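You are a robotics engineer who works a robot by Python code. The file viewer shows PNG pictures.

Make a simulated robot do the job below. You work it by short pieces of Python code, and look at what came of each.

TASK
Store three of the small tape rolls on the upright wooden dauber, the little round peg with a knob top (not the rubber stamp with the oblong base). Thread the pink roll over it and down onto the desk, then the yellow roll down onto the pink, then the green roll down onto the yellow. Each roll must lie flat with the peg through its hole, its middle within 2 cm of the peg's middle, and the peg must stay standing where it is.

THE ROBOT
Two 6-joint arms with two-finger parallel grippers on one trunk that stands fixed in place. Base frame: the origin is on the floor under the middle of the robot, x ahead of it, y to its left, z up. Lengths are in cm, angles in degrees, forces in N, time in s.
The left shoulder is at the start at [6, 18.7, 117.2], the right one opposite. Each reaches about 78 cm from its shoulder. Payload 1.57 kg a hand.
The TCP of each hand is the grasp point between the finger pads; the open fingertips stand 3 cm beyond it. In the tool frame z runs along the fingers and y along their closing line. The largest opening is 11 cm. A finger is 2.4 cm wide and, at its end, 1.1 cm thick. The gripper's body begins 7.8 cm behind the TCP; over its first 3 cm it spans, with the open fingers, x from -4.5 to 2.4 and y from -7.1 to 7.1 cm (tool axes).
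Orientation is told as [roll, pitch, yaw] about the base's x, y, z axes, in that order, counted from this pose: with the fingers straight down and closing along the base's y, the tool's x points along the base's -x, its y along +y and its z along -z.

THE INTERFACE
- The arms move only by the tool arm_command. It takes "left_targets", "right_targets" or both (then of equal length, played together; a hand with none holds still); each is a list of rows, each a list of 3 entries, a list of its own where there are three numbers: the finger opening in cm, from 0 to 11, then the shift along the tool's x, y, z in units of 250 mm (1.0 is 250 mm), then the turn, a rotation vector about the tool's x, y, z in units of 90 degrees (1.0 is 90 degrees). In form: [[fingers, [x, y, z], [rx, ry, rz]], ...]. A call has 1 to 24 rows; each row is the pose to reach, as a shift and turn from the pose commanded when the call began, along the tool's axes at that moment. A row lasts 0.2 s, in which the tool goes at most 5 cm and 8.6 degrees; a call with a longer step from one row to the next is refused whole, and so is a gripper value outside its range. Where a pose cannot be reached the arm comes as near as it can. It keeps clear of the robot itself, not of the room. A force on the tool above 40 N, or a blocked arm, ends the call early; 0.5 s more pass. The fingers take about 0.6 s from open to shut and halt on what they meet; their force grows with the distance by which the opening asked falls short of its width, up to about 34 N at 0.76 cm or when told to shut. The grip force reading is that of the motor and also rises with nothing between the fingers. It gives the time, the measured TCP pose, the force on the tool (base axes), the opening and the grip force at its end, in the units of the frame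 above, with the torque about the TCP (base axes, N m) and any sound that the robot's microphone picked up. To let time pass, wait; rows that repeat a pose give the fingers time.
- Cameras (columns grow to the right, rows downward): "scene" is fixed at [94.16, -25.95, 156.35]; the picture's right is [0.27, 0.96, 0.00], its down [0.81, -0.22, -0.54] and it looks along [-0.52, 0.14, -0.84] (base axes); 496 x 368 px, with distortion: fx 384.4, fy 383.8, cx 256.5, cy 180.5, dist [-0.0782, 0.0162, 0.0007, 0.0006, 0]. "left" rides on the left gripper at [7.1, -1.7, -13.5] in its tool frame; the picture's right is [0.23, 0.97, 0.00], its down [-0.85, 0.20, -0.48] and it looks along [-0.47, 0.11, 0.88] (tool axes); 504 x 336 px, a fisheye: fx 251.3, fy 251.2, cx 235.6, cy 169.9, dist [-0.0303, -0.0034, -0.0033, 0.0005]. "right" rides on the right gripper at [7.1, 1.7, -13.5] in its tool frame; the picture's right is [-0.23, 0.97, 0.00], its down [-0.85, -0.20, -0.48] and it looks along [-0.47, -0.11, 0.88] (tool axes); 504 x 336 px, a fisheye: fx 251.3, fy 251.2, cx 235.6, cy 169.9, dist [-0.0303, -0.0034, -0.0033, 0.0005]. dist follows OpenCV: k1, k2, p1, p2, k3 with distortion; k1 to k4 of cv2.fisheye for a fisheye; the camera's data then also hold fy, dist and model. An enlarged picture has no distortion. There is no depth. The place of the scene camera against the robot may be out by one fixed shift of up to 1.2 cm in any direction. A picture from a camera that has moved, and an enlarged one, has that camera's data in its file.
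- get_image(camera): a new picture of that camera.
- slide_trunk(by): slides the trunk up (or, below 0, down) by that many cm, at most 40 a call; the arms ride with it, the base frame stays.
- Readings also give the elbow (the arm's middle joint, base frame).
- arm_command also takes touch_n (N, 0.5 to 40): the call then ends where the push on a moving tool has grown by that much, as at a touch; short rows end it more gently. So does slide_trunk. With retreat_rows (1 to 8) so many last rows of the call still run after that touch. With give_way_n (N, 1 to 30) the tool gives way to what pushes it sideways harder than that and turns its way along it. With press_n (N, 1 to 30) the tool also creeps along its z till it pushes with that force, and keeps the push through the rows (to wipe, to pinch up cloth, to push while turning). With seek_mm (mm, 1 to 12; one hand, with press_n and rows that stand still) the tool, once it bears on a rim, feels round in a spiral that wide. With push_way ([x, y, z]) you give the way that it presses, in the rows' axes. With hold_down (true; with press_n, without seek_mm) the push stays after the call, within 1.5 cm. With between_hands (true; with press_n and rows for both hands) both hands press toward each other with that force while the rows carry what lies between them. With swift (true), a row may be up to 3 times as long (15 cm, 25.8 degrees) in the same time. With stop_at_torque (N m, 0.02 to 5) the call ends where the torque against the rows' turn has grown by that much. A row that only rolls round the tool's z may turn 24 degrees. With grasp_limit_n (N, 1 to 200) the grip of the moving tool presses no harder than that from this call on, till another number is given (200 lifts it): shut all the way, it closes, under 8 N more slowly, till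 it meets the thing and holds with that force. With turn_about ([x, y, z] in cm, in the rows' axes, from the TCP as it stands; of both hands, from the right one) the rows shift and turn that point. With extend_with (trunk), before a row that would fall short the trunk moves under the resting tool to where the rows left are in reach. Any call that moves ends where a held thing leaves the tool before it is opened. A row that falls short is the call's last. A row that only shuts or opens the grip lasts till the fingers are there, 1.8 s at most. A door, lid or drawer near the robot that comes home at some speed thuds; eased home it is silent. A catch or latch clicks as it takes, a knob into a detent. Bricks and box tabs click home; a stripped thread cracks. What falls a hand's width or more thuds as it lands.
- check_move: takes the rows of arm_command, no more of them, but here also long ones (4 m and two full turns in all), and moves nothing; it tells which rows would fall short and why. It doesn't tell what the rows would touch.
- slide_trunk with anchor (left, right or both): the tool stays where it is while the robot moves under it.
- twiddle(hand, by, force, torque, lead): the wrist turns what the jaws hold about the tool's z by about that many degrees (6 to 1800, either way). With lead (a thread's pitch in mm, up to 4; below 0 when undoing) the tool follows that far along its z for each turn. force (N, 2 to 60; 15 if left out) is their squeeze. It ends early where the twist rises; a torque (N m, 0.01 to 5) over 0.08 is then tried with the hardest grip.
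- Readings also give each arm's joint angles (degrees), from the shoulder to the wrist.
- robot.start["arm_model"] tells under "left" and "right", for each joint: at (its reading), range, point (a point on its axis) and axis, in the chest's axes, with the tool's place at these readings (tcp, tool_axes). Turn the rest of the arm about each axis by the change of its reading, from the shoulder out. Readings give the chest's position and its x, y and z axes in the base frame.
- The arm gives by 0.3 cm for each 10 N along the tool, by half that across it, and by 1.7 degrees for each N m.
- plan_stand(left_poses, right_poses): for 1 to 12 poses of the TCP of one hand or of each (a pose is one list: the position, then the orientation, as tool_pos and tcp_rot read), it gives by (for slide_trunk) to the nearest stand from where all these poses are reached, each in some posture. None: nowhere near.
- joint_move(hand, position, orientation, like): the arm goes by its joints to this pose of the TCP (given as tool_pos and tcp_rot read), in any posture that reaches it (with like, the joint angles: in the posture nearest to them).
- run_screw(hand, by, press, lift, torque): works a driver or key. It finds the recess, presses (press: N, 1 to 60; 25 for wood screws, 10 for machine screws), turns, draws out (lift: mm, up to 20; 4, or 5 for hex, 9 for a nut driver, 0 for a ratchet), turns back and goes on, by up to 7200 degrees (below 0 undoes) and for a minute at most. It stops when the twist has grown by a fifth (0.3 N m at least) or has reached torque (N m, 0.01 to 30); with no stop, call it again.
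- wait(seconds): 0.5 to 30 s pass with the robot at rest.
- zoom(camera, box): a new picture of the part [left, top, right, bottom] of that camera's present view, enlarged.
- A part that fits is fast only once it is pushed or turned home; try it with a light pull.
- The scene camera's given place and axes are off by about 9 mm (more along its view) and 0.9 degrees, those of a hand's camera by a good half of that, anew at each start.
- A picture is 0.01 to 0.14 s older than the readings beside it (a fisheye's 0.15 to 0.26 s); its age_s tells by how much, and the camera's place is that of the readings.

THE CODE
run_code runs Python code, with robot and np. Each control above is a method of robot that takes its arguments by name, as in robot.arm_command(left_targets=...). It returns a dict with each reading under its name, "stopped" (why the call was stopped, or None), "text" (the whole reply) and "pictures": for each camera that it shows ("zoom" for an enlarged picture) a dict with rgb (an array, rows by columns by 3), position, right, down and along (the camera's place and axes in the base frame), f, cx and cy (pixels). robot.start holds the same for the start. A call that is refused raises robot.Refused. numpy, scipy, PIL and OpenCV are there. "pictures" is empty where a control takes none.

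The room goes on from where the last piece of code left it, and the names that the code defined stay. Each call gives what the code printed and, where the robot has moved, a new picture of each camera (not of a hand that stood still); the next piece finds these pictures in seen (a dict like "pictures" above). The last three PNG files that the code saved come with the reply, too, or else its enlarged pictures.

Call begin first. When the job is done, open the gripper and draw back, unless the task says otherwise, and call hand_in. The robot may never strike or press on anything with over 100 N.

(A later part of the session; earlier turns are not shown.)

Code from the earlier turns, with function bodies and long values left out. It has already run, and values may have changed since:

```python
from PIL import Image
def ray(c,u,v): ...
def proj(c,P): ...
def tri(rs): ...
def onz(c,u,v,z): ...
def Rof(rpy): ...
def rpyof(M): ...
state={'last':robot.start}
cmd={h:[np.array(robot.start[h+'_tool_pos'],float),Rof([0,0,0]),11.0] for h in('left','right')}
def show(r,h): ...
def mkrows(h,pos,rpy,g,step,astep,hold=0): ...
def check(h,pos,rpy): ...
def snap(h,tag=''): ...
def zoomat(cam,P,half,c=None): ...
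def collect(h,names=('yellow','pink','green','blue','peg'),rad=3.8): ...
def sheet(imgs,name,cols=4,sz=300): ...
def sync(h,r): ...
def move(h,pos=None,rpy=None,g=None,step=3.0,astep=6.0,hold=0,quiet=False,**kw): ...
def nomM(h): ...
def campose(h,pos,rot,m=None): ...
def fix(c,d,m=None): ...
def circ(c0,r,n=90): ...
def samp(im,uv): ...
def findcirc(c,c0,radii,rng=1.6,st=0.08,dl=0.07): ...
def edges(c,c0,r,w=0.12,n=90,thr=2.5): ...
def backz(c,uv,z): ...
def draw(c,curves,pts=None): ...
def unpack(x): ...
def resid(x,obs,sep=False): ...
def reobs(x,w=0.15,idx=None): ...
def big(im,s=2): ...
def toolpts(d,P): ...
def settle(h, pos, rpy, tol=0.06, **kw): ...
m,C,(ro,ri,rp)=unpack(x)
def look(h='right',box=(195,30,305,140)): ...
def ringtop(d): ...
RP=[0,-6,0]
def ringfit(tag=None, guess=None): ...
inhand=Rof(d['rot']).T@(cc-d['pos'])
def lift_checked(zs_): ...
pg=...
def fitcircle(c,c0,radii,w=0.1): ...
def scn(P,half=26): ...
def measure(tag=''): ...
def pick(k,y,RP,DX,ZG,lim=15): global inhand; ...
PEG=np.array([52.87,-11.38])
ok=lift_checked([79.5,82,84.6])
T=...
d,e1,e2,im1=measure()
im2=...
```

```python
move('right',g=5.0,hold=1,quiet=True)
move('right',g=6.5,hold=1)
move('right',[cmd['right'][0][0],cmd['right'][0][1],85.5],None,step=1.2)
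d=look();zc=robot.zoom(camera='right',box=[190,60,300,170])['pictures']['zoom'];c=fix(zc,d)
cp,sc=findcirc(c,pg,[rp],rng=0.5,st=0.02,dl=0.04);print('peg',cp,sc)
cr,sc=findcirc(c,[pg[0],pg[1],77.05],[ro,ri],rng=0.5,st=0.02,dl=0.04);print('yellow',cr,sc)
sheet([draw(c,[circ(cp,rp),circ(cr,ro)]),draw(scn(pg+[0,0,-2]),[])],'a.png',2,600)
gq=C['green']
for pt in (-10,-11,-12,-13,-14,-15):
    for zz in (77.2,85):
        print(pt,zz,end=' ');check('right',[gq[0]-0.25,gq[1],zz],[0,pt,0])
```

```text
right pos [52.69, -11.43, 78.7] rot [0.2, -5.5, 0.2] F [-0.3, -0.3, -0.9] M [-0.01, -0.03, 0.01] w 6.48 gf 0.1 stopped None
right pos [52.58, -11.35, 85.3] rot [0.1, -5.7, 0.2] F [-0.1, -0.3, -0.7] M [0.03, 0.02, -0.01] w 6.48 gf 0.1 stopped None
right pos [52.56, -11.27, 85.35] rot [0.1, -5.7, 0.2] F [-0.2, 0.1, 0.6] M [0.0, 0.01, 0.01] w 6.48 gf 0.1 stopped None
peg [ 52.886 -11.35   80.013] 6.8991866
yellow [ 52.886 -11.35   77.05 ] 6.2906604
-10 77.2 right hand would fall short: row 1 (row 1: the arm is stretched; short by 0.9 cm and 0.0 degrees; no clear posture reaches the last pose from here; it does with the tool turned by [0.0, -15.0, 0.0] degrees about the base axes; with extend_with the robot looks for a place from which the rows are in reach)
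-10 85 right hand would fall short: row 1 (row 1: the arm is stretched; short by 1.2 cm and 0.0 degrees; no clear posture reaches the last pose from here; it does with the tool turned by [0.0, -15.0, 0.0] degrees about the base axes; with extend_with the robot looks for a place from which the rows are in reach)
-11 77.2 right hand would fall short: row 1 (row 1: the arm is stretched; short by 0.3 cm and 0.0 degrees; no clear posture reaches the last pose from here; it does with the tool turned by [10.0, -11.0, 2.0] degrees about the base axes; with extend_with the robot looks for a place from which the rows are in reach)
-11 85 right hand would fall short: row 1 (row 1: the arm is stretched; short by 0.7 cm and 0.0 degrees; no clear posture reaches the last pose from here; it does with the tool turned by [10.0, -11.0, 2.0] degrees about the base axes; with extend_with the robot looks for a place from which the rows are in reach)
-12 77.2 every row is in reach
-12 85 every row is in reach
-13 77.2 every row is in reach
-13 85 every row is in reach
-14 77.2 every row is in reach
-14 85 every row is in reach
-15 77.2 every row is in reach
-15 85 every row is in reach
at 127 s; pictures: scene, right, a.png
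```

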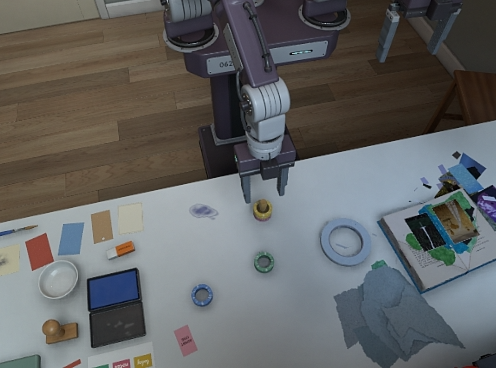

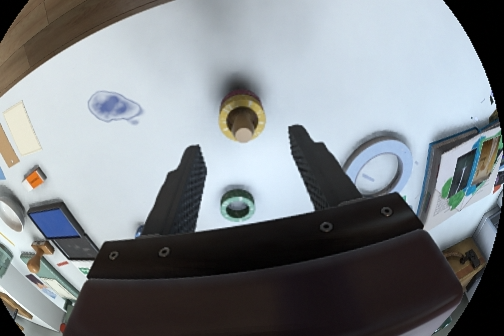

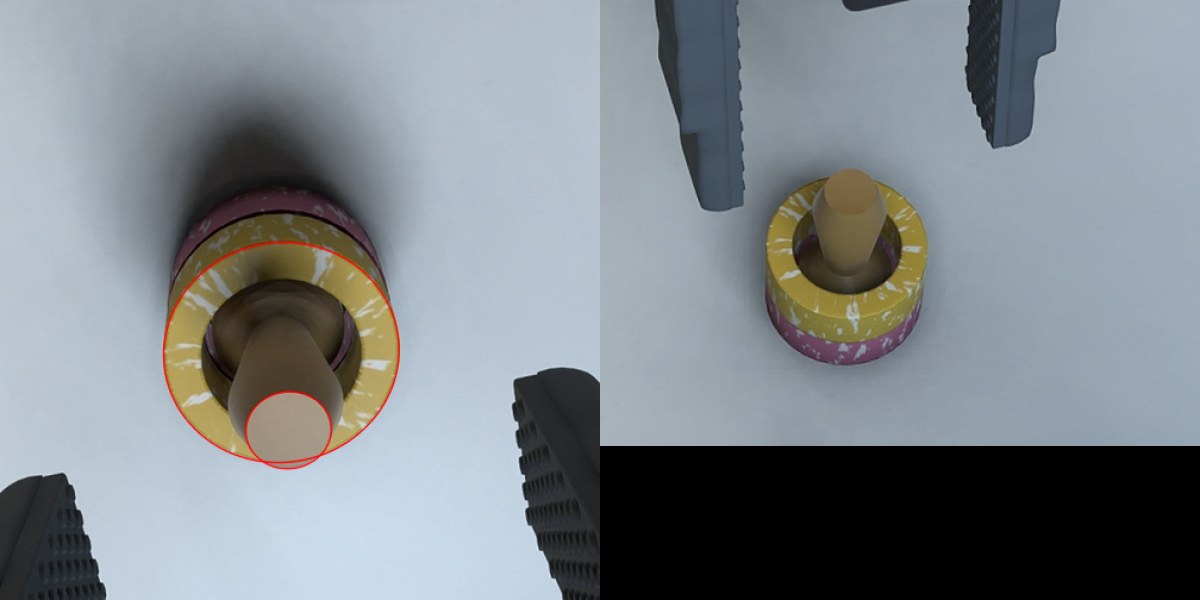

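```python
RP=[0,-14,0];DX=0.3
move('right',[58,-13,86],RP,g=7.0,step=1.5,astep=3)
move('right',[gq[0]-DX,gq[1],84],RP,step=1.5)
move('right',[gq[0]-DX,gq[1],80],RP,step=1.0)
d=collect('right',('green',))
c=fix(d['z']['green'],d);cg,sc=findcirc(c,gq,[ro,ri],rng=0.5,st=0.02,dl=0.04);print(cg,cg-gq,sc)
sheet([draw(c,[circ(cg,ro),circ(cg,ri)])],'a.png',1,504)
```

```text
right pos [57.88, -13.16, 85.76] rot [-0.4, -13.9, 0.0] F [0.8, -0.5, -1.4] M [0.0, -0.04, 0.02] w 6.99 gf 0.1 stopped None
right pos [64.9, -14.44, 83.89] rot [-0.4, -14.0, 0.0] F [0.5, 1.1, -0.2] M [0.01, 0.03, 0.0] w 6.99 gf 0.1 stopped None
right pos [64.78, -14.43, 79.78] rot [-0.4, -14.1, 0.0] F [0.7, 0.8, 0.9] M [0.0, -0.02, -0.02] w 6.99 gf 0.0 stopped None
12 [ 64.77 -14.44  79.82] [ -0.4 -14.1   0. ] ['green']
[ 65.004 -14.382  75.637] [-0.2   0.08  0.  ] 7.292277
at 131 s; pictures: scene, right, a.png
```

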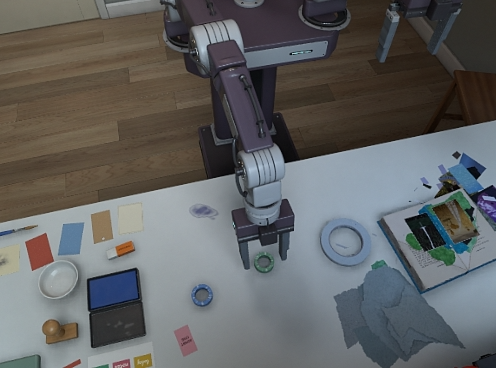

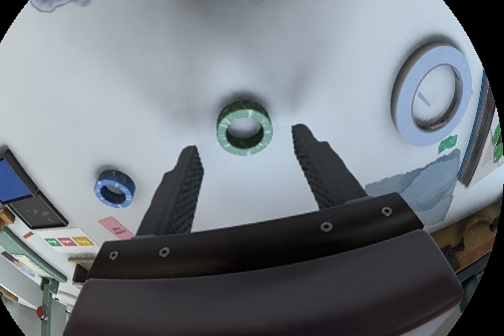

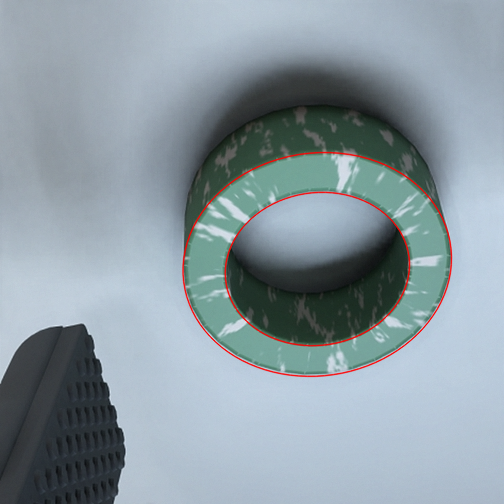

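```python
pick('green',np.array([65.1,-14.42,75.637]),RP,DX,77.25)
```

```text
right pos [65.12, -14.31, 77.29] rot [0.1, -14.1, 0.0] F [0.5, -0.1, -0.1] M [0.0, -0.01, -0.01] w 6.99 gf 0.0 stopped None
right pos [65.12, -14.36, 77.3] rot [0.1, -14.2, 0.0] F [-0.1, -1.2, -0.3] M [0.01, 0.02, -0.01] w 6.99 gf 0.0 stopped None
open ring [ 65.15  -14.37   75.637] shift [0.05 0.05 0.  ] score 7.37
err [-0.27 -0.01 -0.05]
right pos [64.7, -14.38, 77.22] rot [0.1, -14.2, 0.0] F [0.3, 0.2, 0.8] M [-0.01, -0.02, -0.01] w 6.99 gf 0.1 stopped None
right pos [64.68, -14.38, 77.38] rot [0.0, -13.8, 0.0] F [0.5, -0.3, 0.1] M [-0.02, 0.01, -0.01] w 4.17 gf 12.6 stopped None
right pos [64.68, -14.39, 77.37] rot [0.0, -13.7, 0.0] F [-0.8, -0.5, -0.6] M [0.0, -0.02, 0.02] w 4.17 gf 13.1 stopped None
closed ring [ 65.05  -14.42   75.637] shift [-0.05  0.    0.  ] score 6.78
in tool [ 0.051 -0.03   1.771]
right pos [64.76, -14.45, 77.86] rot [0.0, -13.7, 0.0] F [0.2, 0.6, 0.7] M [0.0, 0.01, 0.0] w 4.17 gf 13.1 stopped None
lifted ring [ 65.13  -14.455  76.127] shift [0.    0.025 0.   ] score 6.75
right pos [64.76, -14.45, 77.87] rot [0.0, -13.7, 0.0] F [0.0, -0.7, -0.2] M [0.02, -0.03, -0.01] w 4.17 gf 13.2 stopped None
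lifted ring [ 65.13  -14.43   76.137] shift [0.   0.05 0.  ] score 6.88
at 144 s; pictures: scene, right, a.png
```

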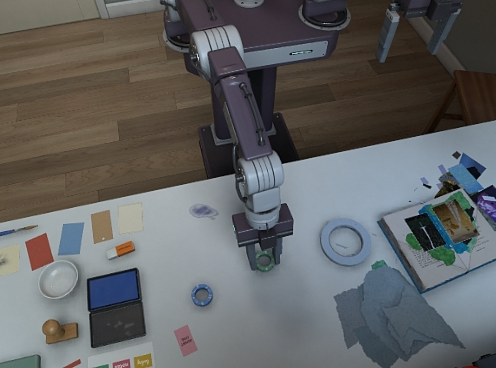

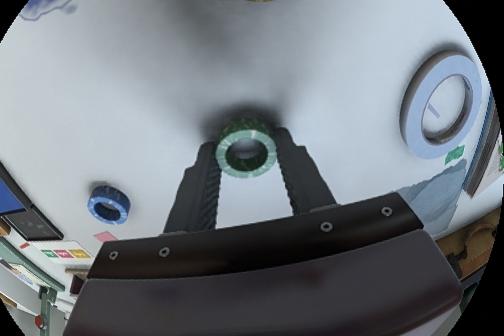

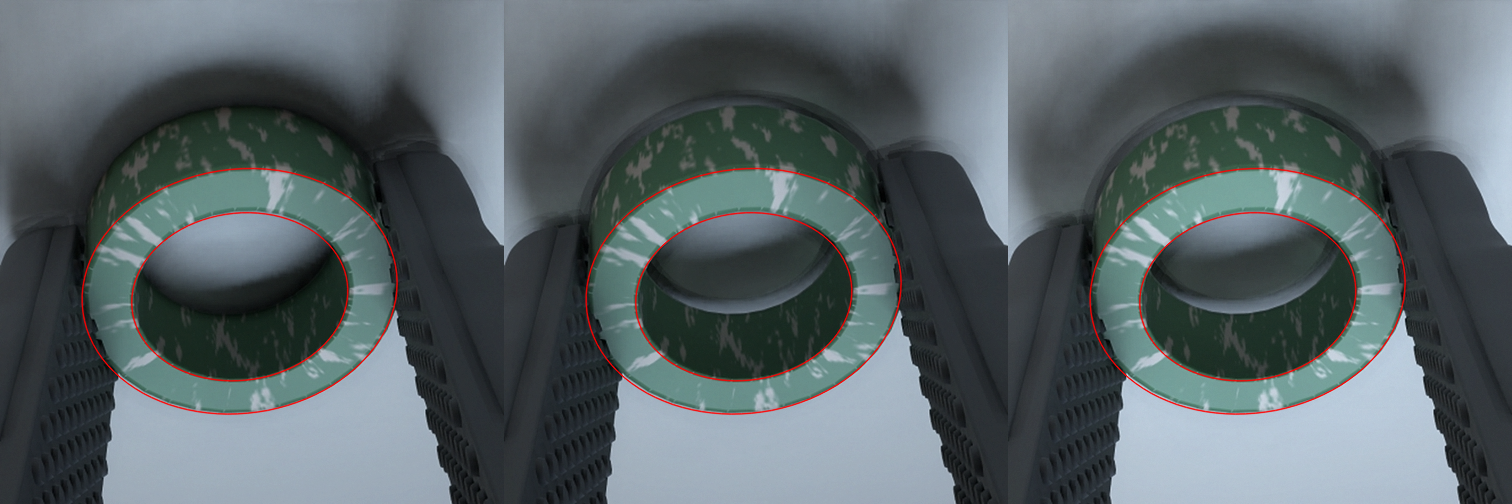

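```python
inhand[1]=0.005
RP=[0,-13.7,0]
ok=lift_checked([79.5,82,84.8])
print(ok)
if ok:
    off=Rof(RP)@inhand;T=np.array([52.92,-11.38])-off[:2];print(T)
    move('right',[*T,84.8],RP,step=0.8)
    d,c,cc=ringfit('over')
    zc=robot.zoom(camera='right',box=[180,50,320,190])['pictures']['zoom'];c=fix(zc,d)
    rt=ringtop(d)
    sz=zoomat('scene',pg+[0,0,-1],30)
    sheet([draw(c,[circ(rt,ro),circ(rt,ri),circ([*PEG,80.01],rp),circ([*PEG,77.05],ro)]),draw(sz,[])],'a.png',2,700)
```

```text
right pos [64.69, -14.52, 79.61] rot [0.0, -13.7, 0.0] F [1.5, 0.1, -0.3] M [-0.04, -0.01, -0.01] w 4.17 gf 12.5 stopped None
z79.5 ring [ 65.06  -14.54   77.877] shift [ 0.    -0.025  0.   ] score 6.91
right pos [64.75, -14.29, 82.11] rot [0.0, -13.7, 0.0] F [-0.3, 0.0, 0.0] M [0.01, 0.02, 0.01] w 4.17 gf 12.8 stopped None
z82.0 ring [ 65.12  -14.31   80.377] shift [ 0.    -0.025  0.   ] score 6.94
right pos [64.89, -14.39, 84.7] rot [0.0, -13.8, 0.1] F [0.7, -0.2, 0.5] M [0.01, 0.0, 0.02] w 4.17 gf 12.7 stopped None
z84.8 ring [ 65.263 -14.384  82.968] shift [0. 0. 0.] score 6.9
True
[ 52.55  -11.385]
right pos [52.47, -11.57, 84.95] rot [0.3, -13.4, -0.1] F [-0.1, -0.6, -0.5] M [0.0, -0.02, 0.01] w 4.17 gf 12.4 stopped None
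right pos [52.48, -11.59, 84.92] rot [0.3, -13.3, -0.1] F [0.4, -0.7, 0.0] M [0.01, -0.02, -0.01] w 4.17 gf 12.9 stopped None
over ring [ 52.838 -11.601  83.185] shift [ 0.    -0.025  0.   ] score 7.05
at 154 s; pictures: scene, right, a.png
```

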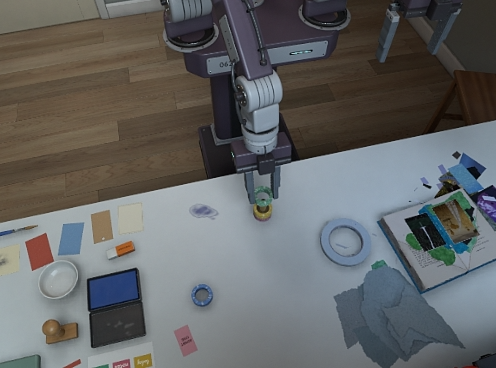

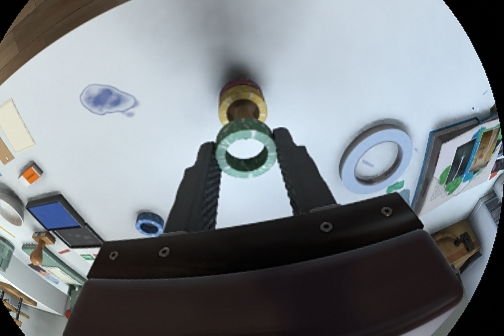

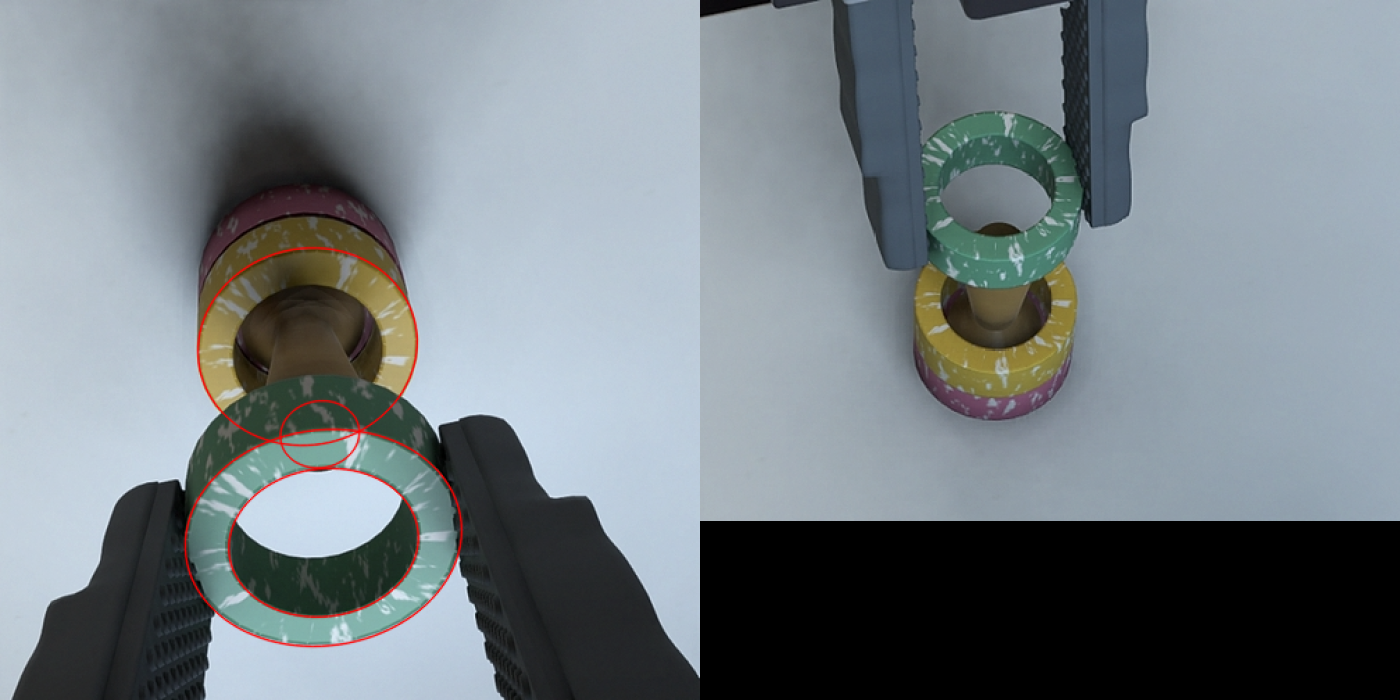

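```python
sync('right',robot.wait(seconds=0.5))
move('right',[*T,83.5],RP,step=0.3,touch_n=2.5)
if state['ok']: move('right',[*T,81.75],RP,step=0.25,touch_n=2.5)
d,e1,e2,im1=measure()
sheet(im1,'a.png',2,600)
```

```text
right pos [52.45, -11.31, 83.43] rot [0.1, -13.9, 0.0] F [0.0, 0.1, -0.2] M [0.03, 0.0, 0.0] w 4.17 gf 13.0 stopped None
right pos [52.51, -11.22, 81.73] rot [0.1, -13.9, 0.0] F [1.2, 1.1, -0.1] M [-0.01, 0.01, 0.02] w 4.17 gf 12.5 stopped None
right pos [52.5, -11.22, 81.75] rot [0.1, -13.9, 0.0] F [0.7, 0.1, -0.2] M [0.0, -0.07, 0.01] w 4.17 gf 13.5 stopped None
 ring [ 52.876 -11.237  80.018] shift [ 0.    -0.025  0.   ] score 7.07
 hand: peg [ 52.936 -11.4    80.013] 7.75 ring-peg [-0.06   0.164  0.006]
 scene: peg moved [-0.04  0.    0.  ] 5.05 ring-peg [-0.02   0.16   0.006] 4.81
at 158 s; pictures: scene, right, a.png
```

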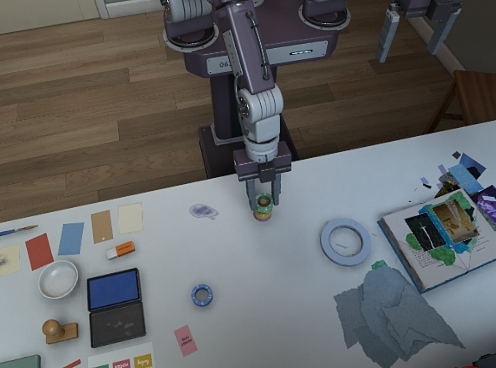

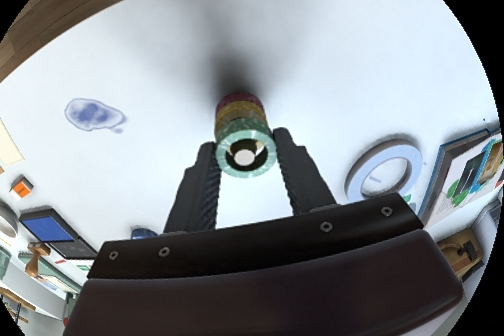

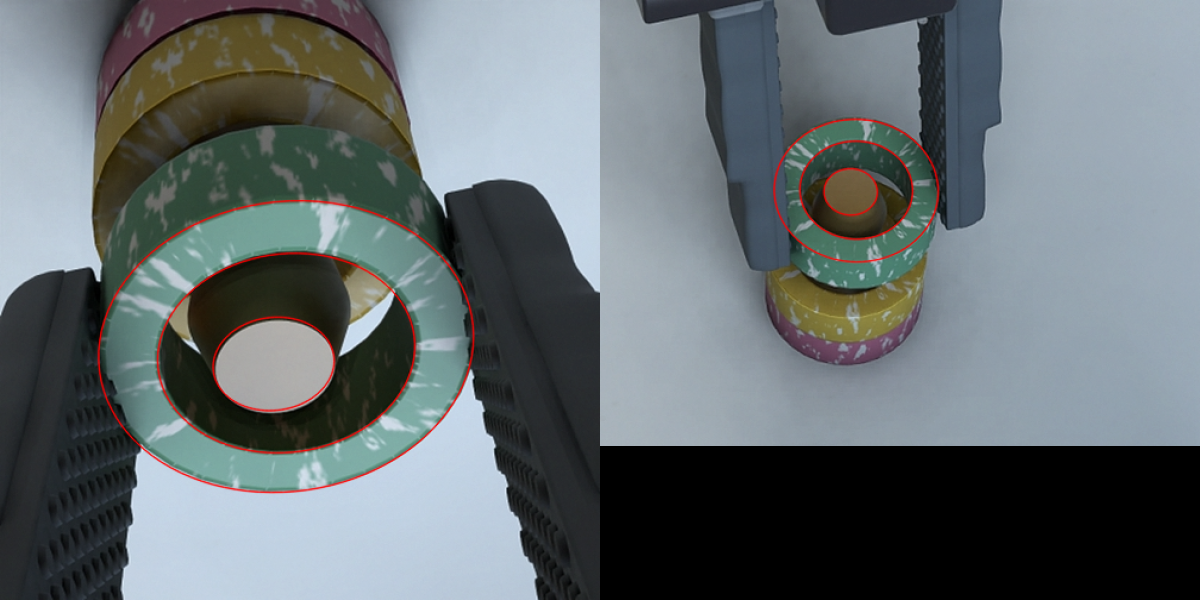

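```python
T2=T+[0.03,-0.1]
move('right',[*T2,80.8],RP,step=0.15,touch_n=2.5)
d,e1,e2,im1=measure();im2=[]
if state['ok']:
    move('right',[*T2,80.0],RP,step=0.06,touch_n=2.0)
    d,e1,e2,im2=measure()
sheet(im1+im2,'a.png',2,600)
```

```text
right pos [52.48, -11.36, 80.82] rot [0.1, -13.9, 0.0] F [0.7, -0.3, -1.1] M [-0.01, 0.0, -0.01] w 4.17 gf 12.6 stopped None
right pos [52.47, -11.37, 80.81] rot [0.1, -13.9, 0.0] F [-0.2, -0.5, -0.1] M [0.04, -0.03, 0.02] w 4.17 gf 12.7 stopped None
 ring [ 52.846 -11.387  79.078] shift [ 0.    -0.025  0.   ] score 6.75
 hand: peg [ 52.876 -11.42   80.013] 7.05 ring-peg [-0.03   0.034 -0.934]
 scene: peg moved [-0.04  0.    0.  ] 4.85 ring-peg [ 0.02   0.02  -0.934] 4.74
STOPPED stopped in row 10 (right hand): the force on the tool changed by as much as was asked; the commanded pose now lies on the row's line, as far along as the tool got
right pos [52.55, -11.42, 80.25] rot [0.1, -13.9, 0.0] F [-0.5, -0.9, 0.6] M [0.01, -0.03, 0.0] w 4.17 gf 13.0 stopped stopped in row 10 (right hand): the force on the tool changed by as much as was asked; the commanded pose now lies on the row's line, as far along as the tool got
right pos [52.55, -11.42, 80.25] rot [0.1, -13.9, 0.0] F [-0.2, -0.3, 0.7] M [0.07, -0.01, 0.01] w 4.17 gf 12.8 stopped None
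 ring [ 52.926 -11.412  78.518] shift [0. 0. 0.] score 6.4
 hand: peg [ 52.896 -11.48   80.013] 6.75 ring-peg [ 0.03   0.069 -1.494]
 scene: peg moved [-0.04  0.    0.  ] 4.54 ring-peg [ 0.04   0.02  -1.494] 4.39
at 163 s; pictures: scene, right, a.png
```

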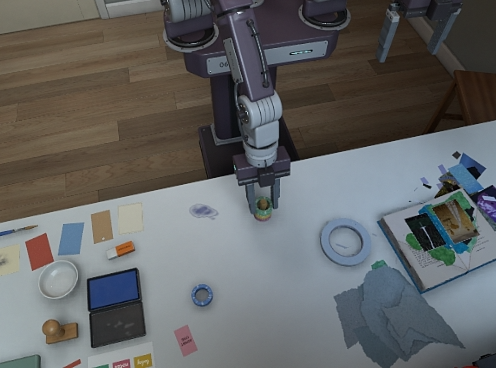

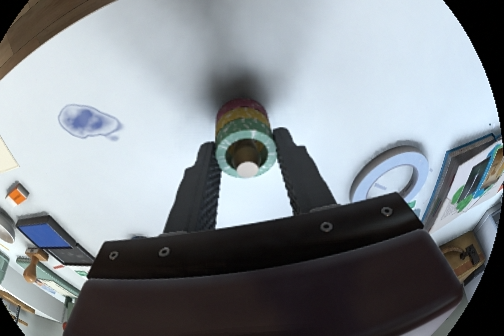

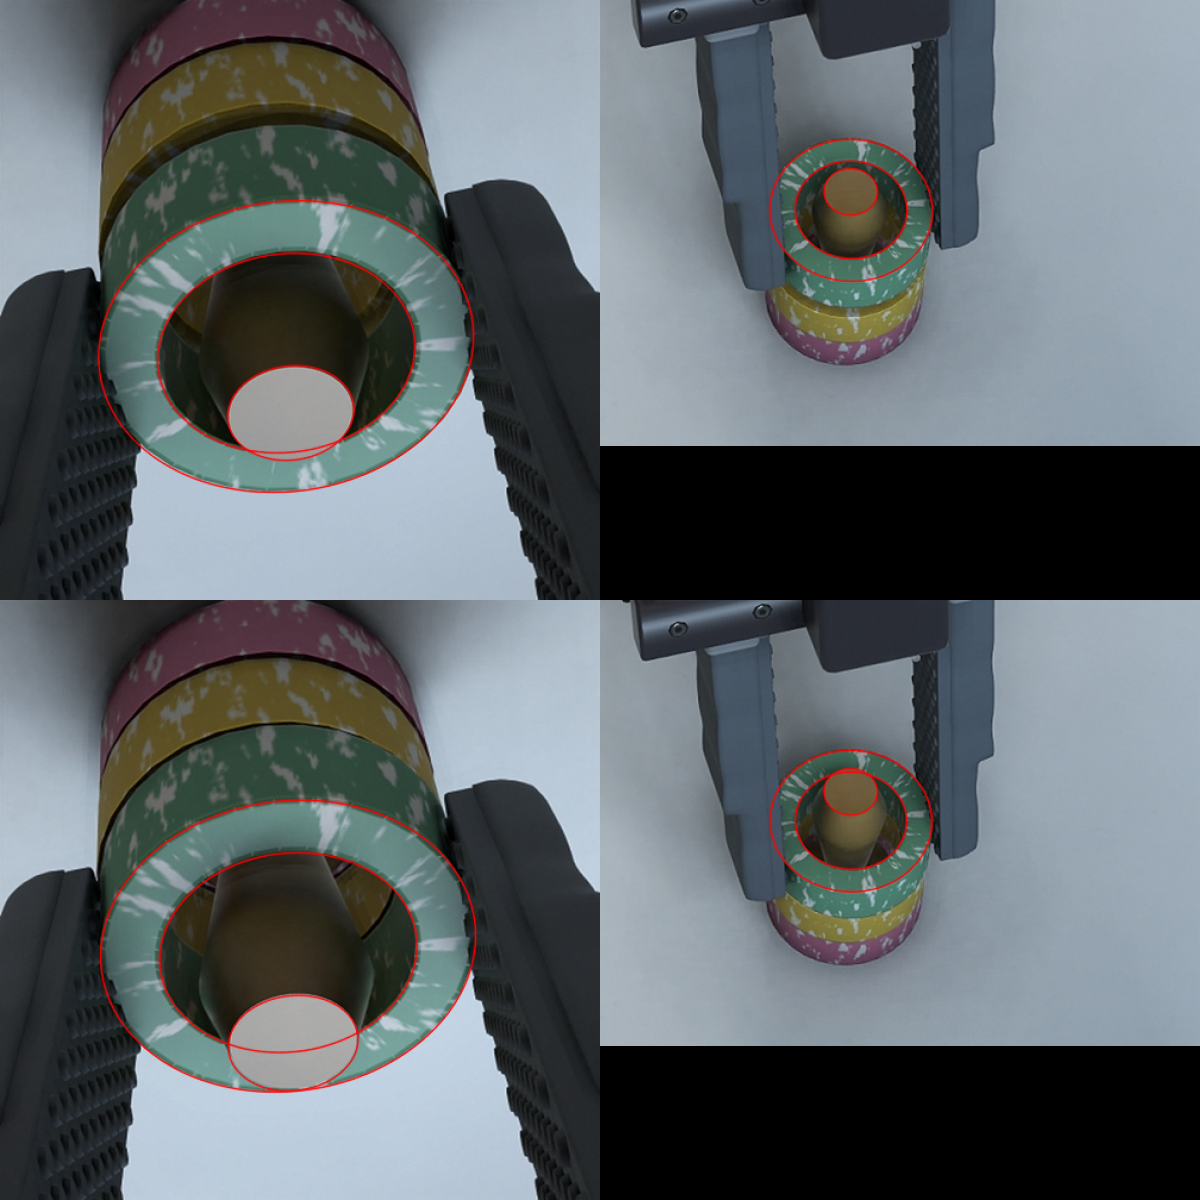

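```python
move('right',g=5.0,hold=1,quiet=True)
move('right',g=7.0,hold=1)
move('right',[cmd['right'][0][0],cmd['right'][0][1],87],None,step=1.2)
d=look();zc=robot.zoom(camera='right',box=[190,50,300,160])['pictures']['zoom'];c=fix(zc,d)
cp,sc=findcirc(c,pg,[rp],rng=0.5,st=0.02,dl=0.04);print('peg',cp,sc)
cr,sc=findcirc(c,[pg[0],pg[1],78.55],[ro,ri],rng=0.5,st=0.02,dl=0.04);print('green',cr,sc)
ims=[draw(c,[circ(cp,rp),circ(cr,ro)])]
move('right',[50,-13,94],None,g=11.0,step=2)
move('right',[38,-26,98],[0,-10,0],step=3)
robot.wait(seconds=3)
ims.append(draw(scn(pg+[0,0,-2],22),[]))
ims.append(draw(zoomat('right',np.array([*PEG,77]),28),[]))
sheet(ims,'a.png',3,504)
s0=robot.start['pictures']['scene']['rgb'];s1=snap('scene')['rgb']
Image.fromarray(np.concatenate([big(s0[150:],2),big(s1[150:],2)],0)).save('b.png')
```

```text
right pos [52.45, -11.39, 80.37] rot [-0.2, -13.9, 0.0] F [1.0, -0.7, 0.3] M [0.0, 0.03, 0.02] w 6.96 gf 0.1 stopped None
right pos [52.37, -11.36, 87.05] rot [-0.2, -13.9, 0.0] F [0.2, 0.1, 0.5] M [0.03, 0.0, -0.03] w 6.96 gf 0.0 stopped None
right pos [52.37, -11.35, 87.04] rot [-0.2, -13.9, 0.0] F [-1.5, 0.8, 0.1] M [-0.04, 0.04, 0.02] w 6.96 gf 0.1 stopped None
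peg [ 52.786 -11.37   80.013] 7.130974
green [ 52.866 -11.31   78.55 ] 7.095803
right pos [49.99, -12.9, 94.11] rot [-0.2, -13.9, 0.0] F [-0.5, -0.1, -0.6] M [-0.01, -0.03, 0.04] w 10.96 gf 0.0 stopped None
right pos [37.96, -26.02, 98.02] rot [0.0, -10.1, -0.1] F [0.1, 0.2, -0.9] M [-0.01, -0.01, -0.01] w 10.96 gf 0.1 stopped None
at 174 s; pictures: scene, right, a.png, b.png
```

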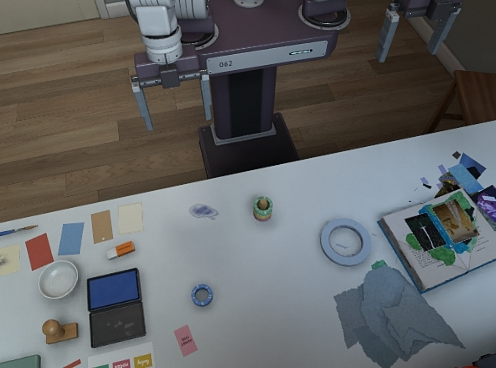

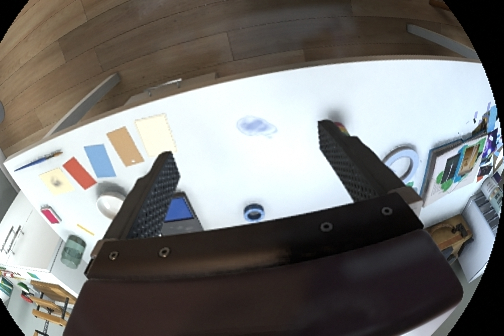

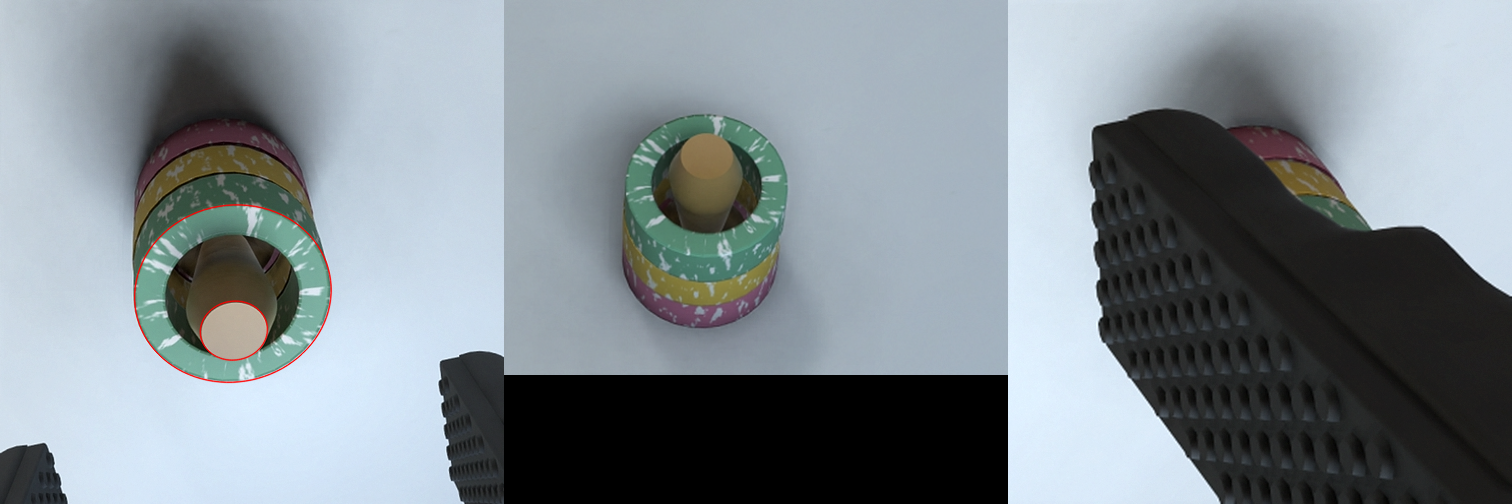

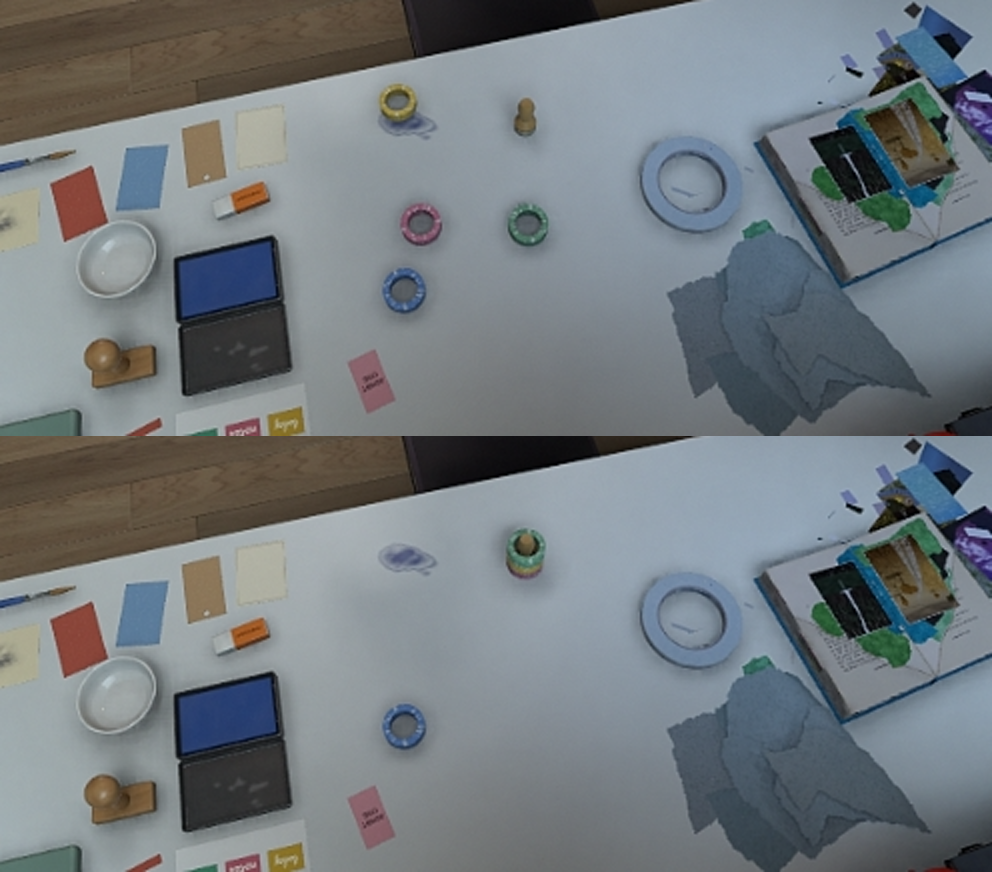

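Request:
hand_in()

```text
Handed in.
```

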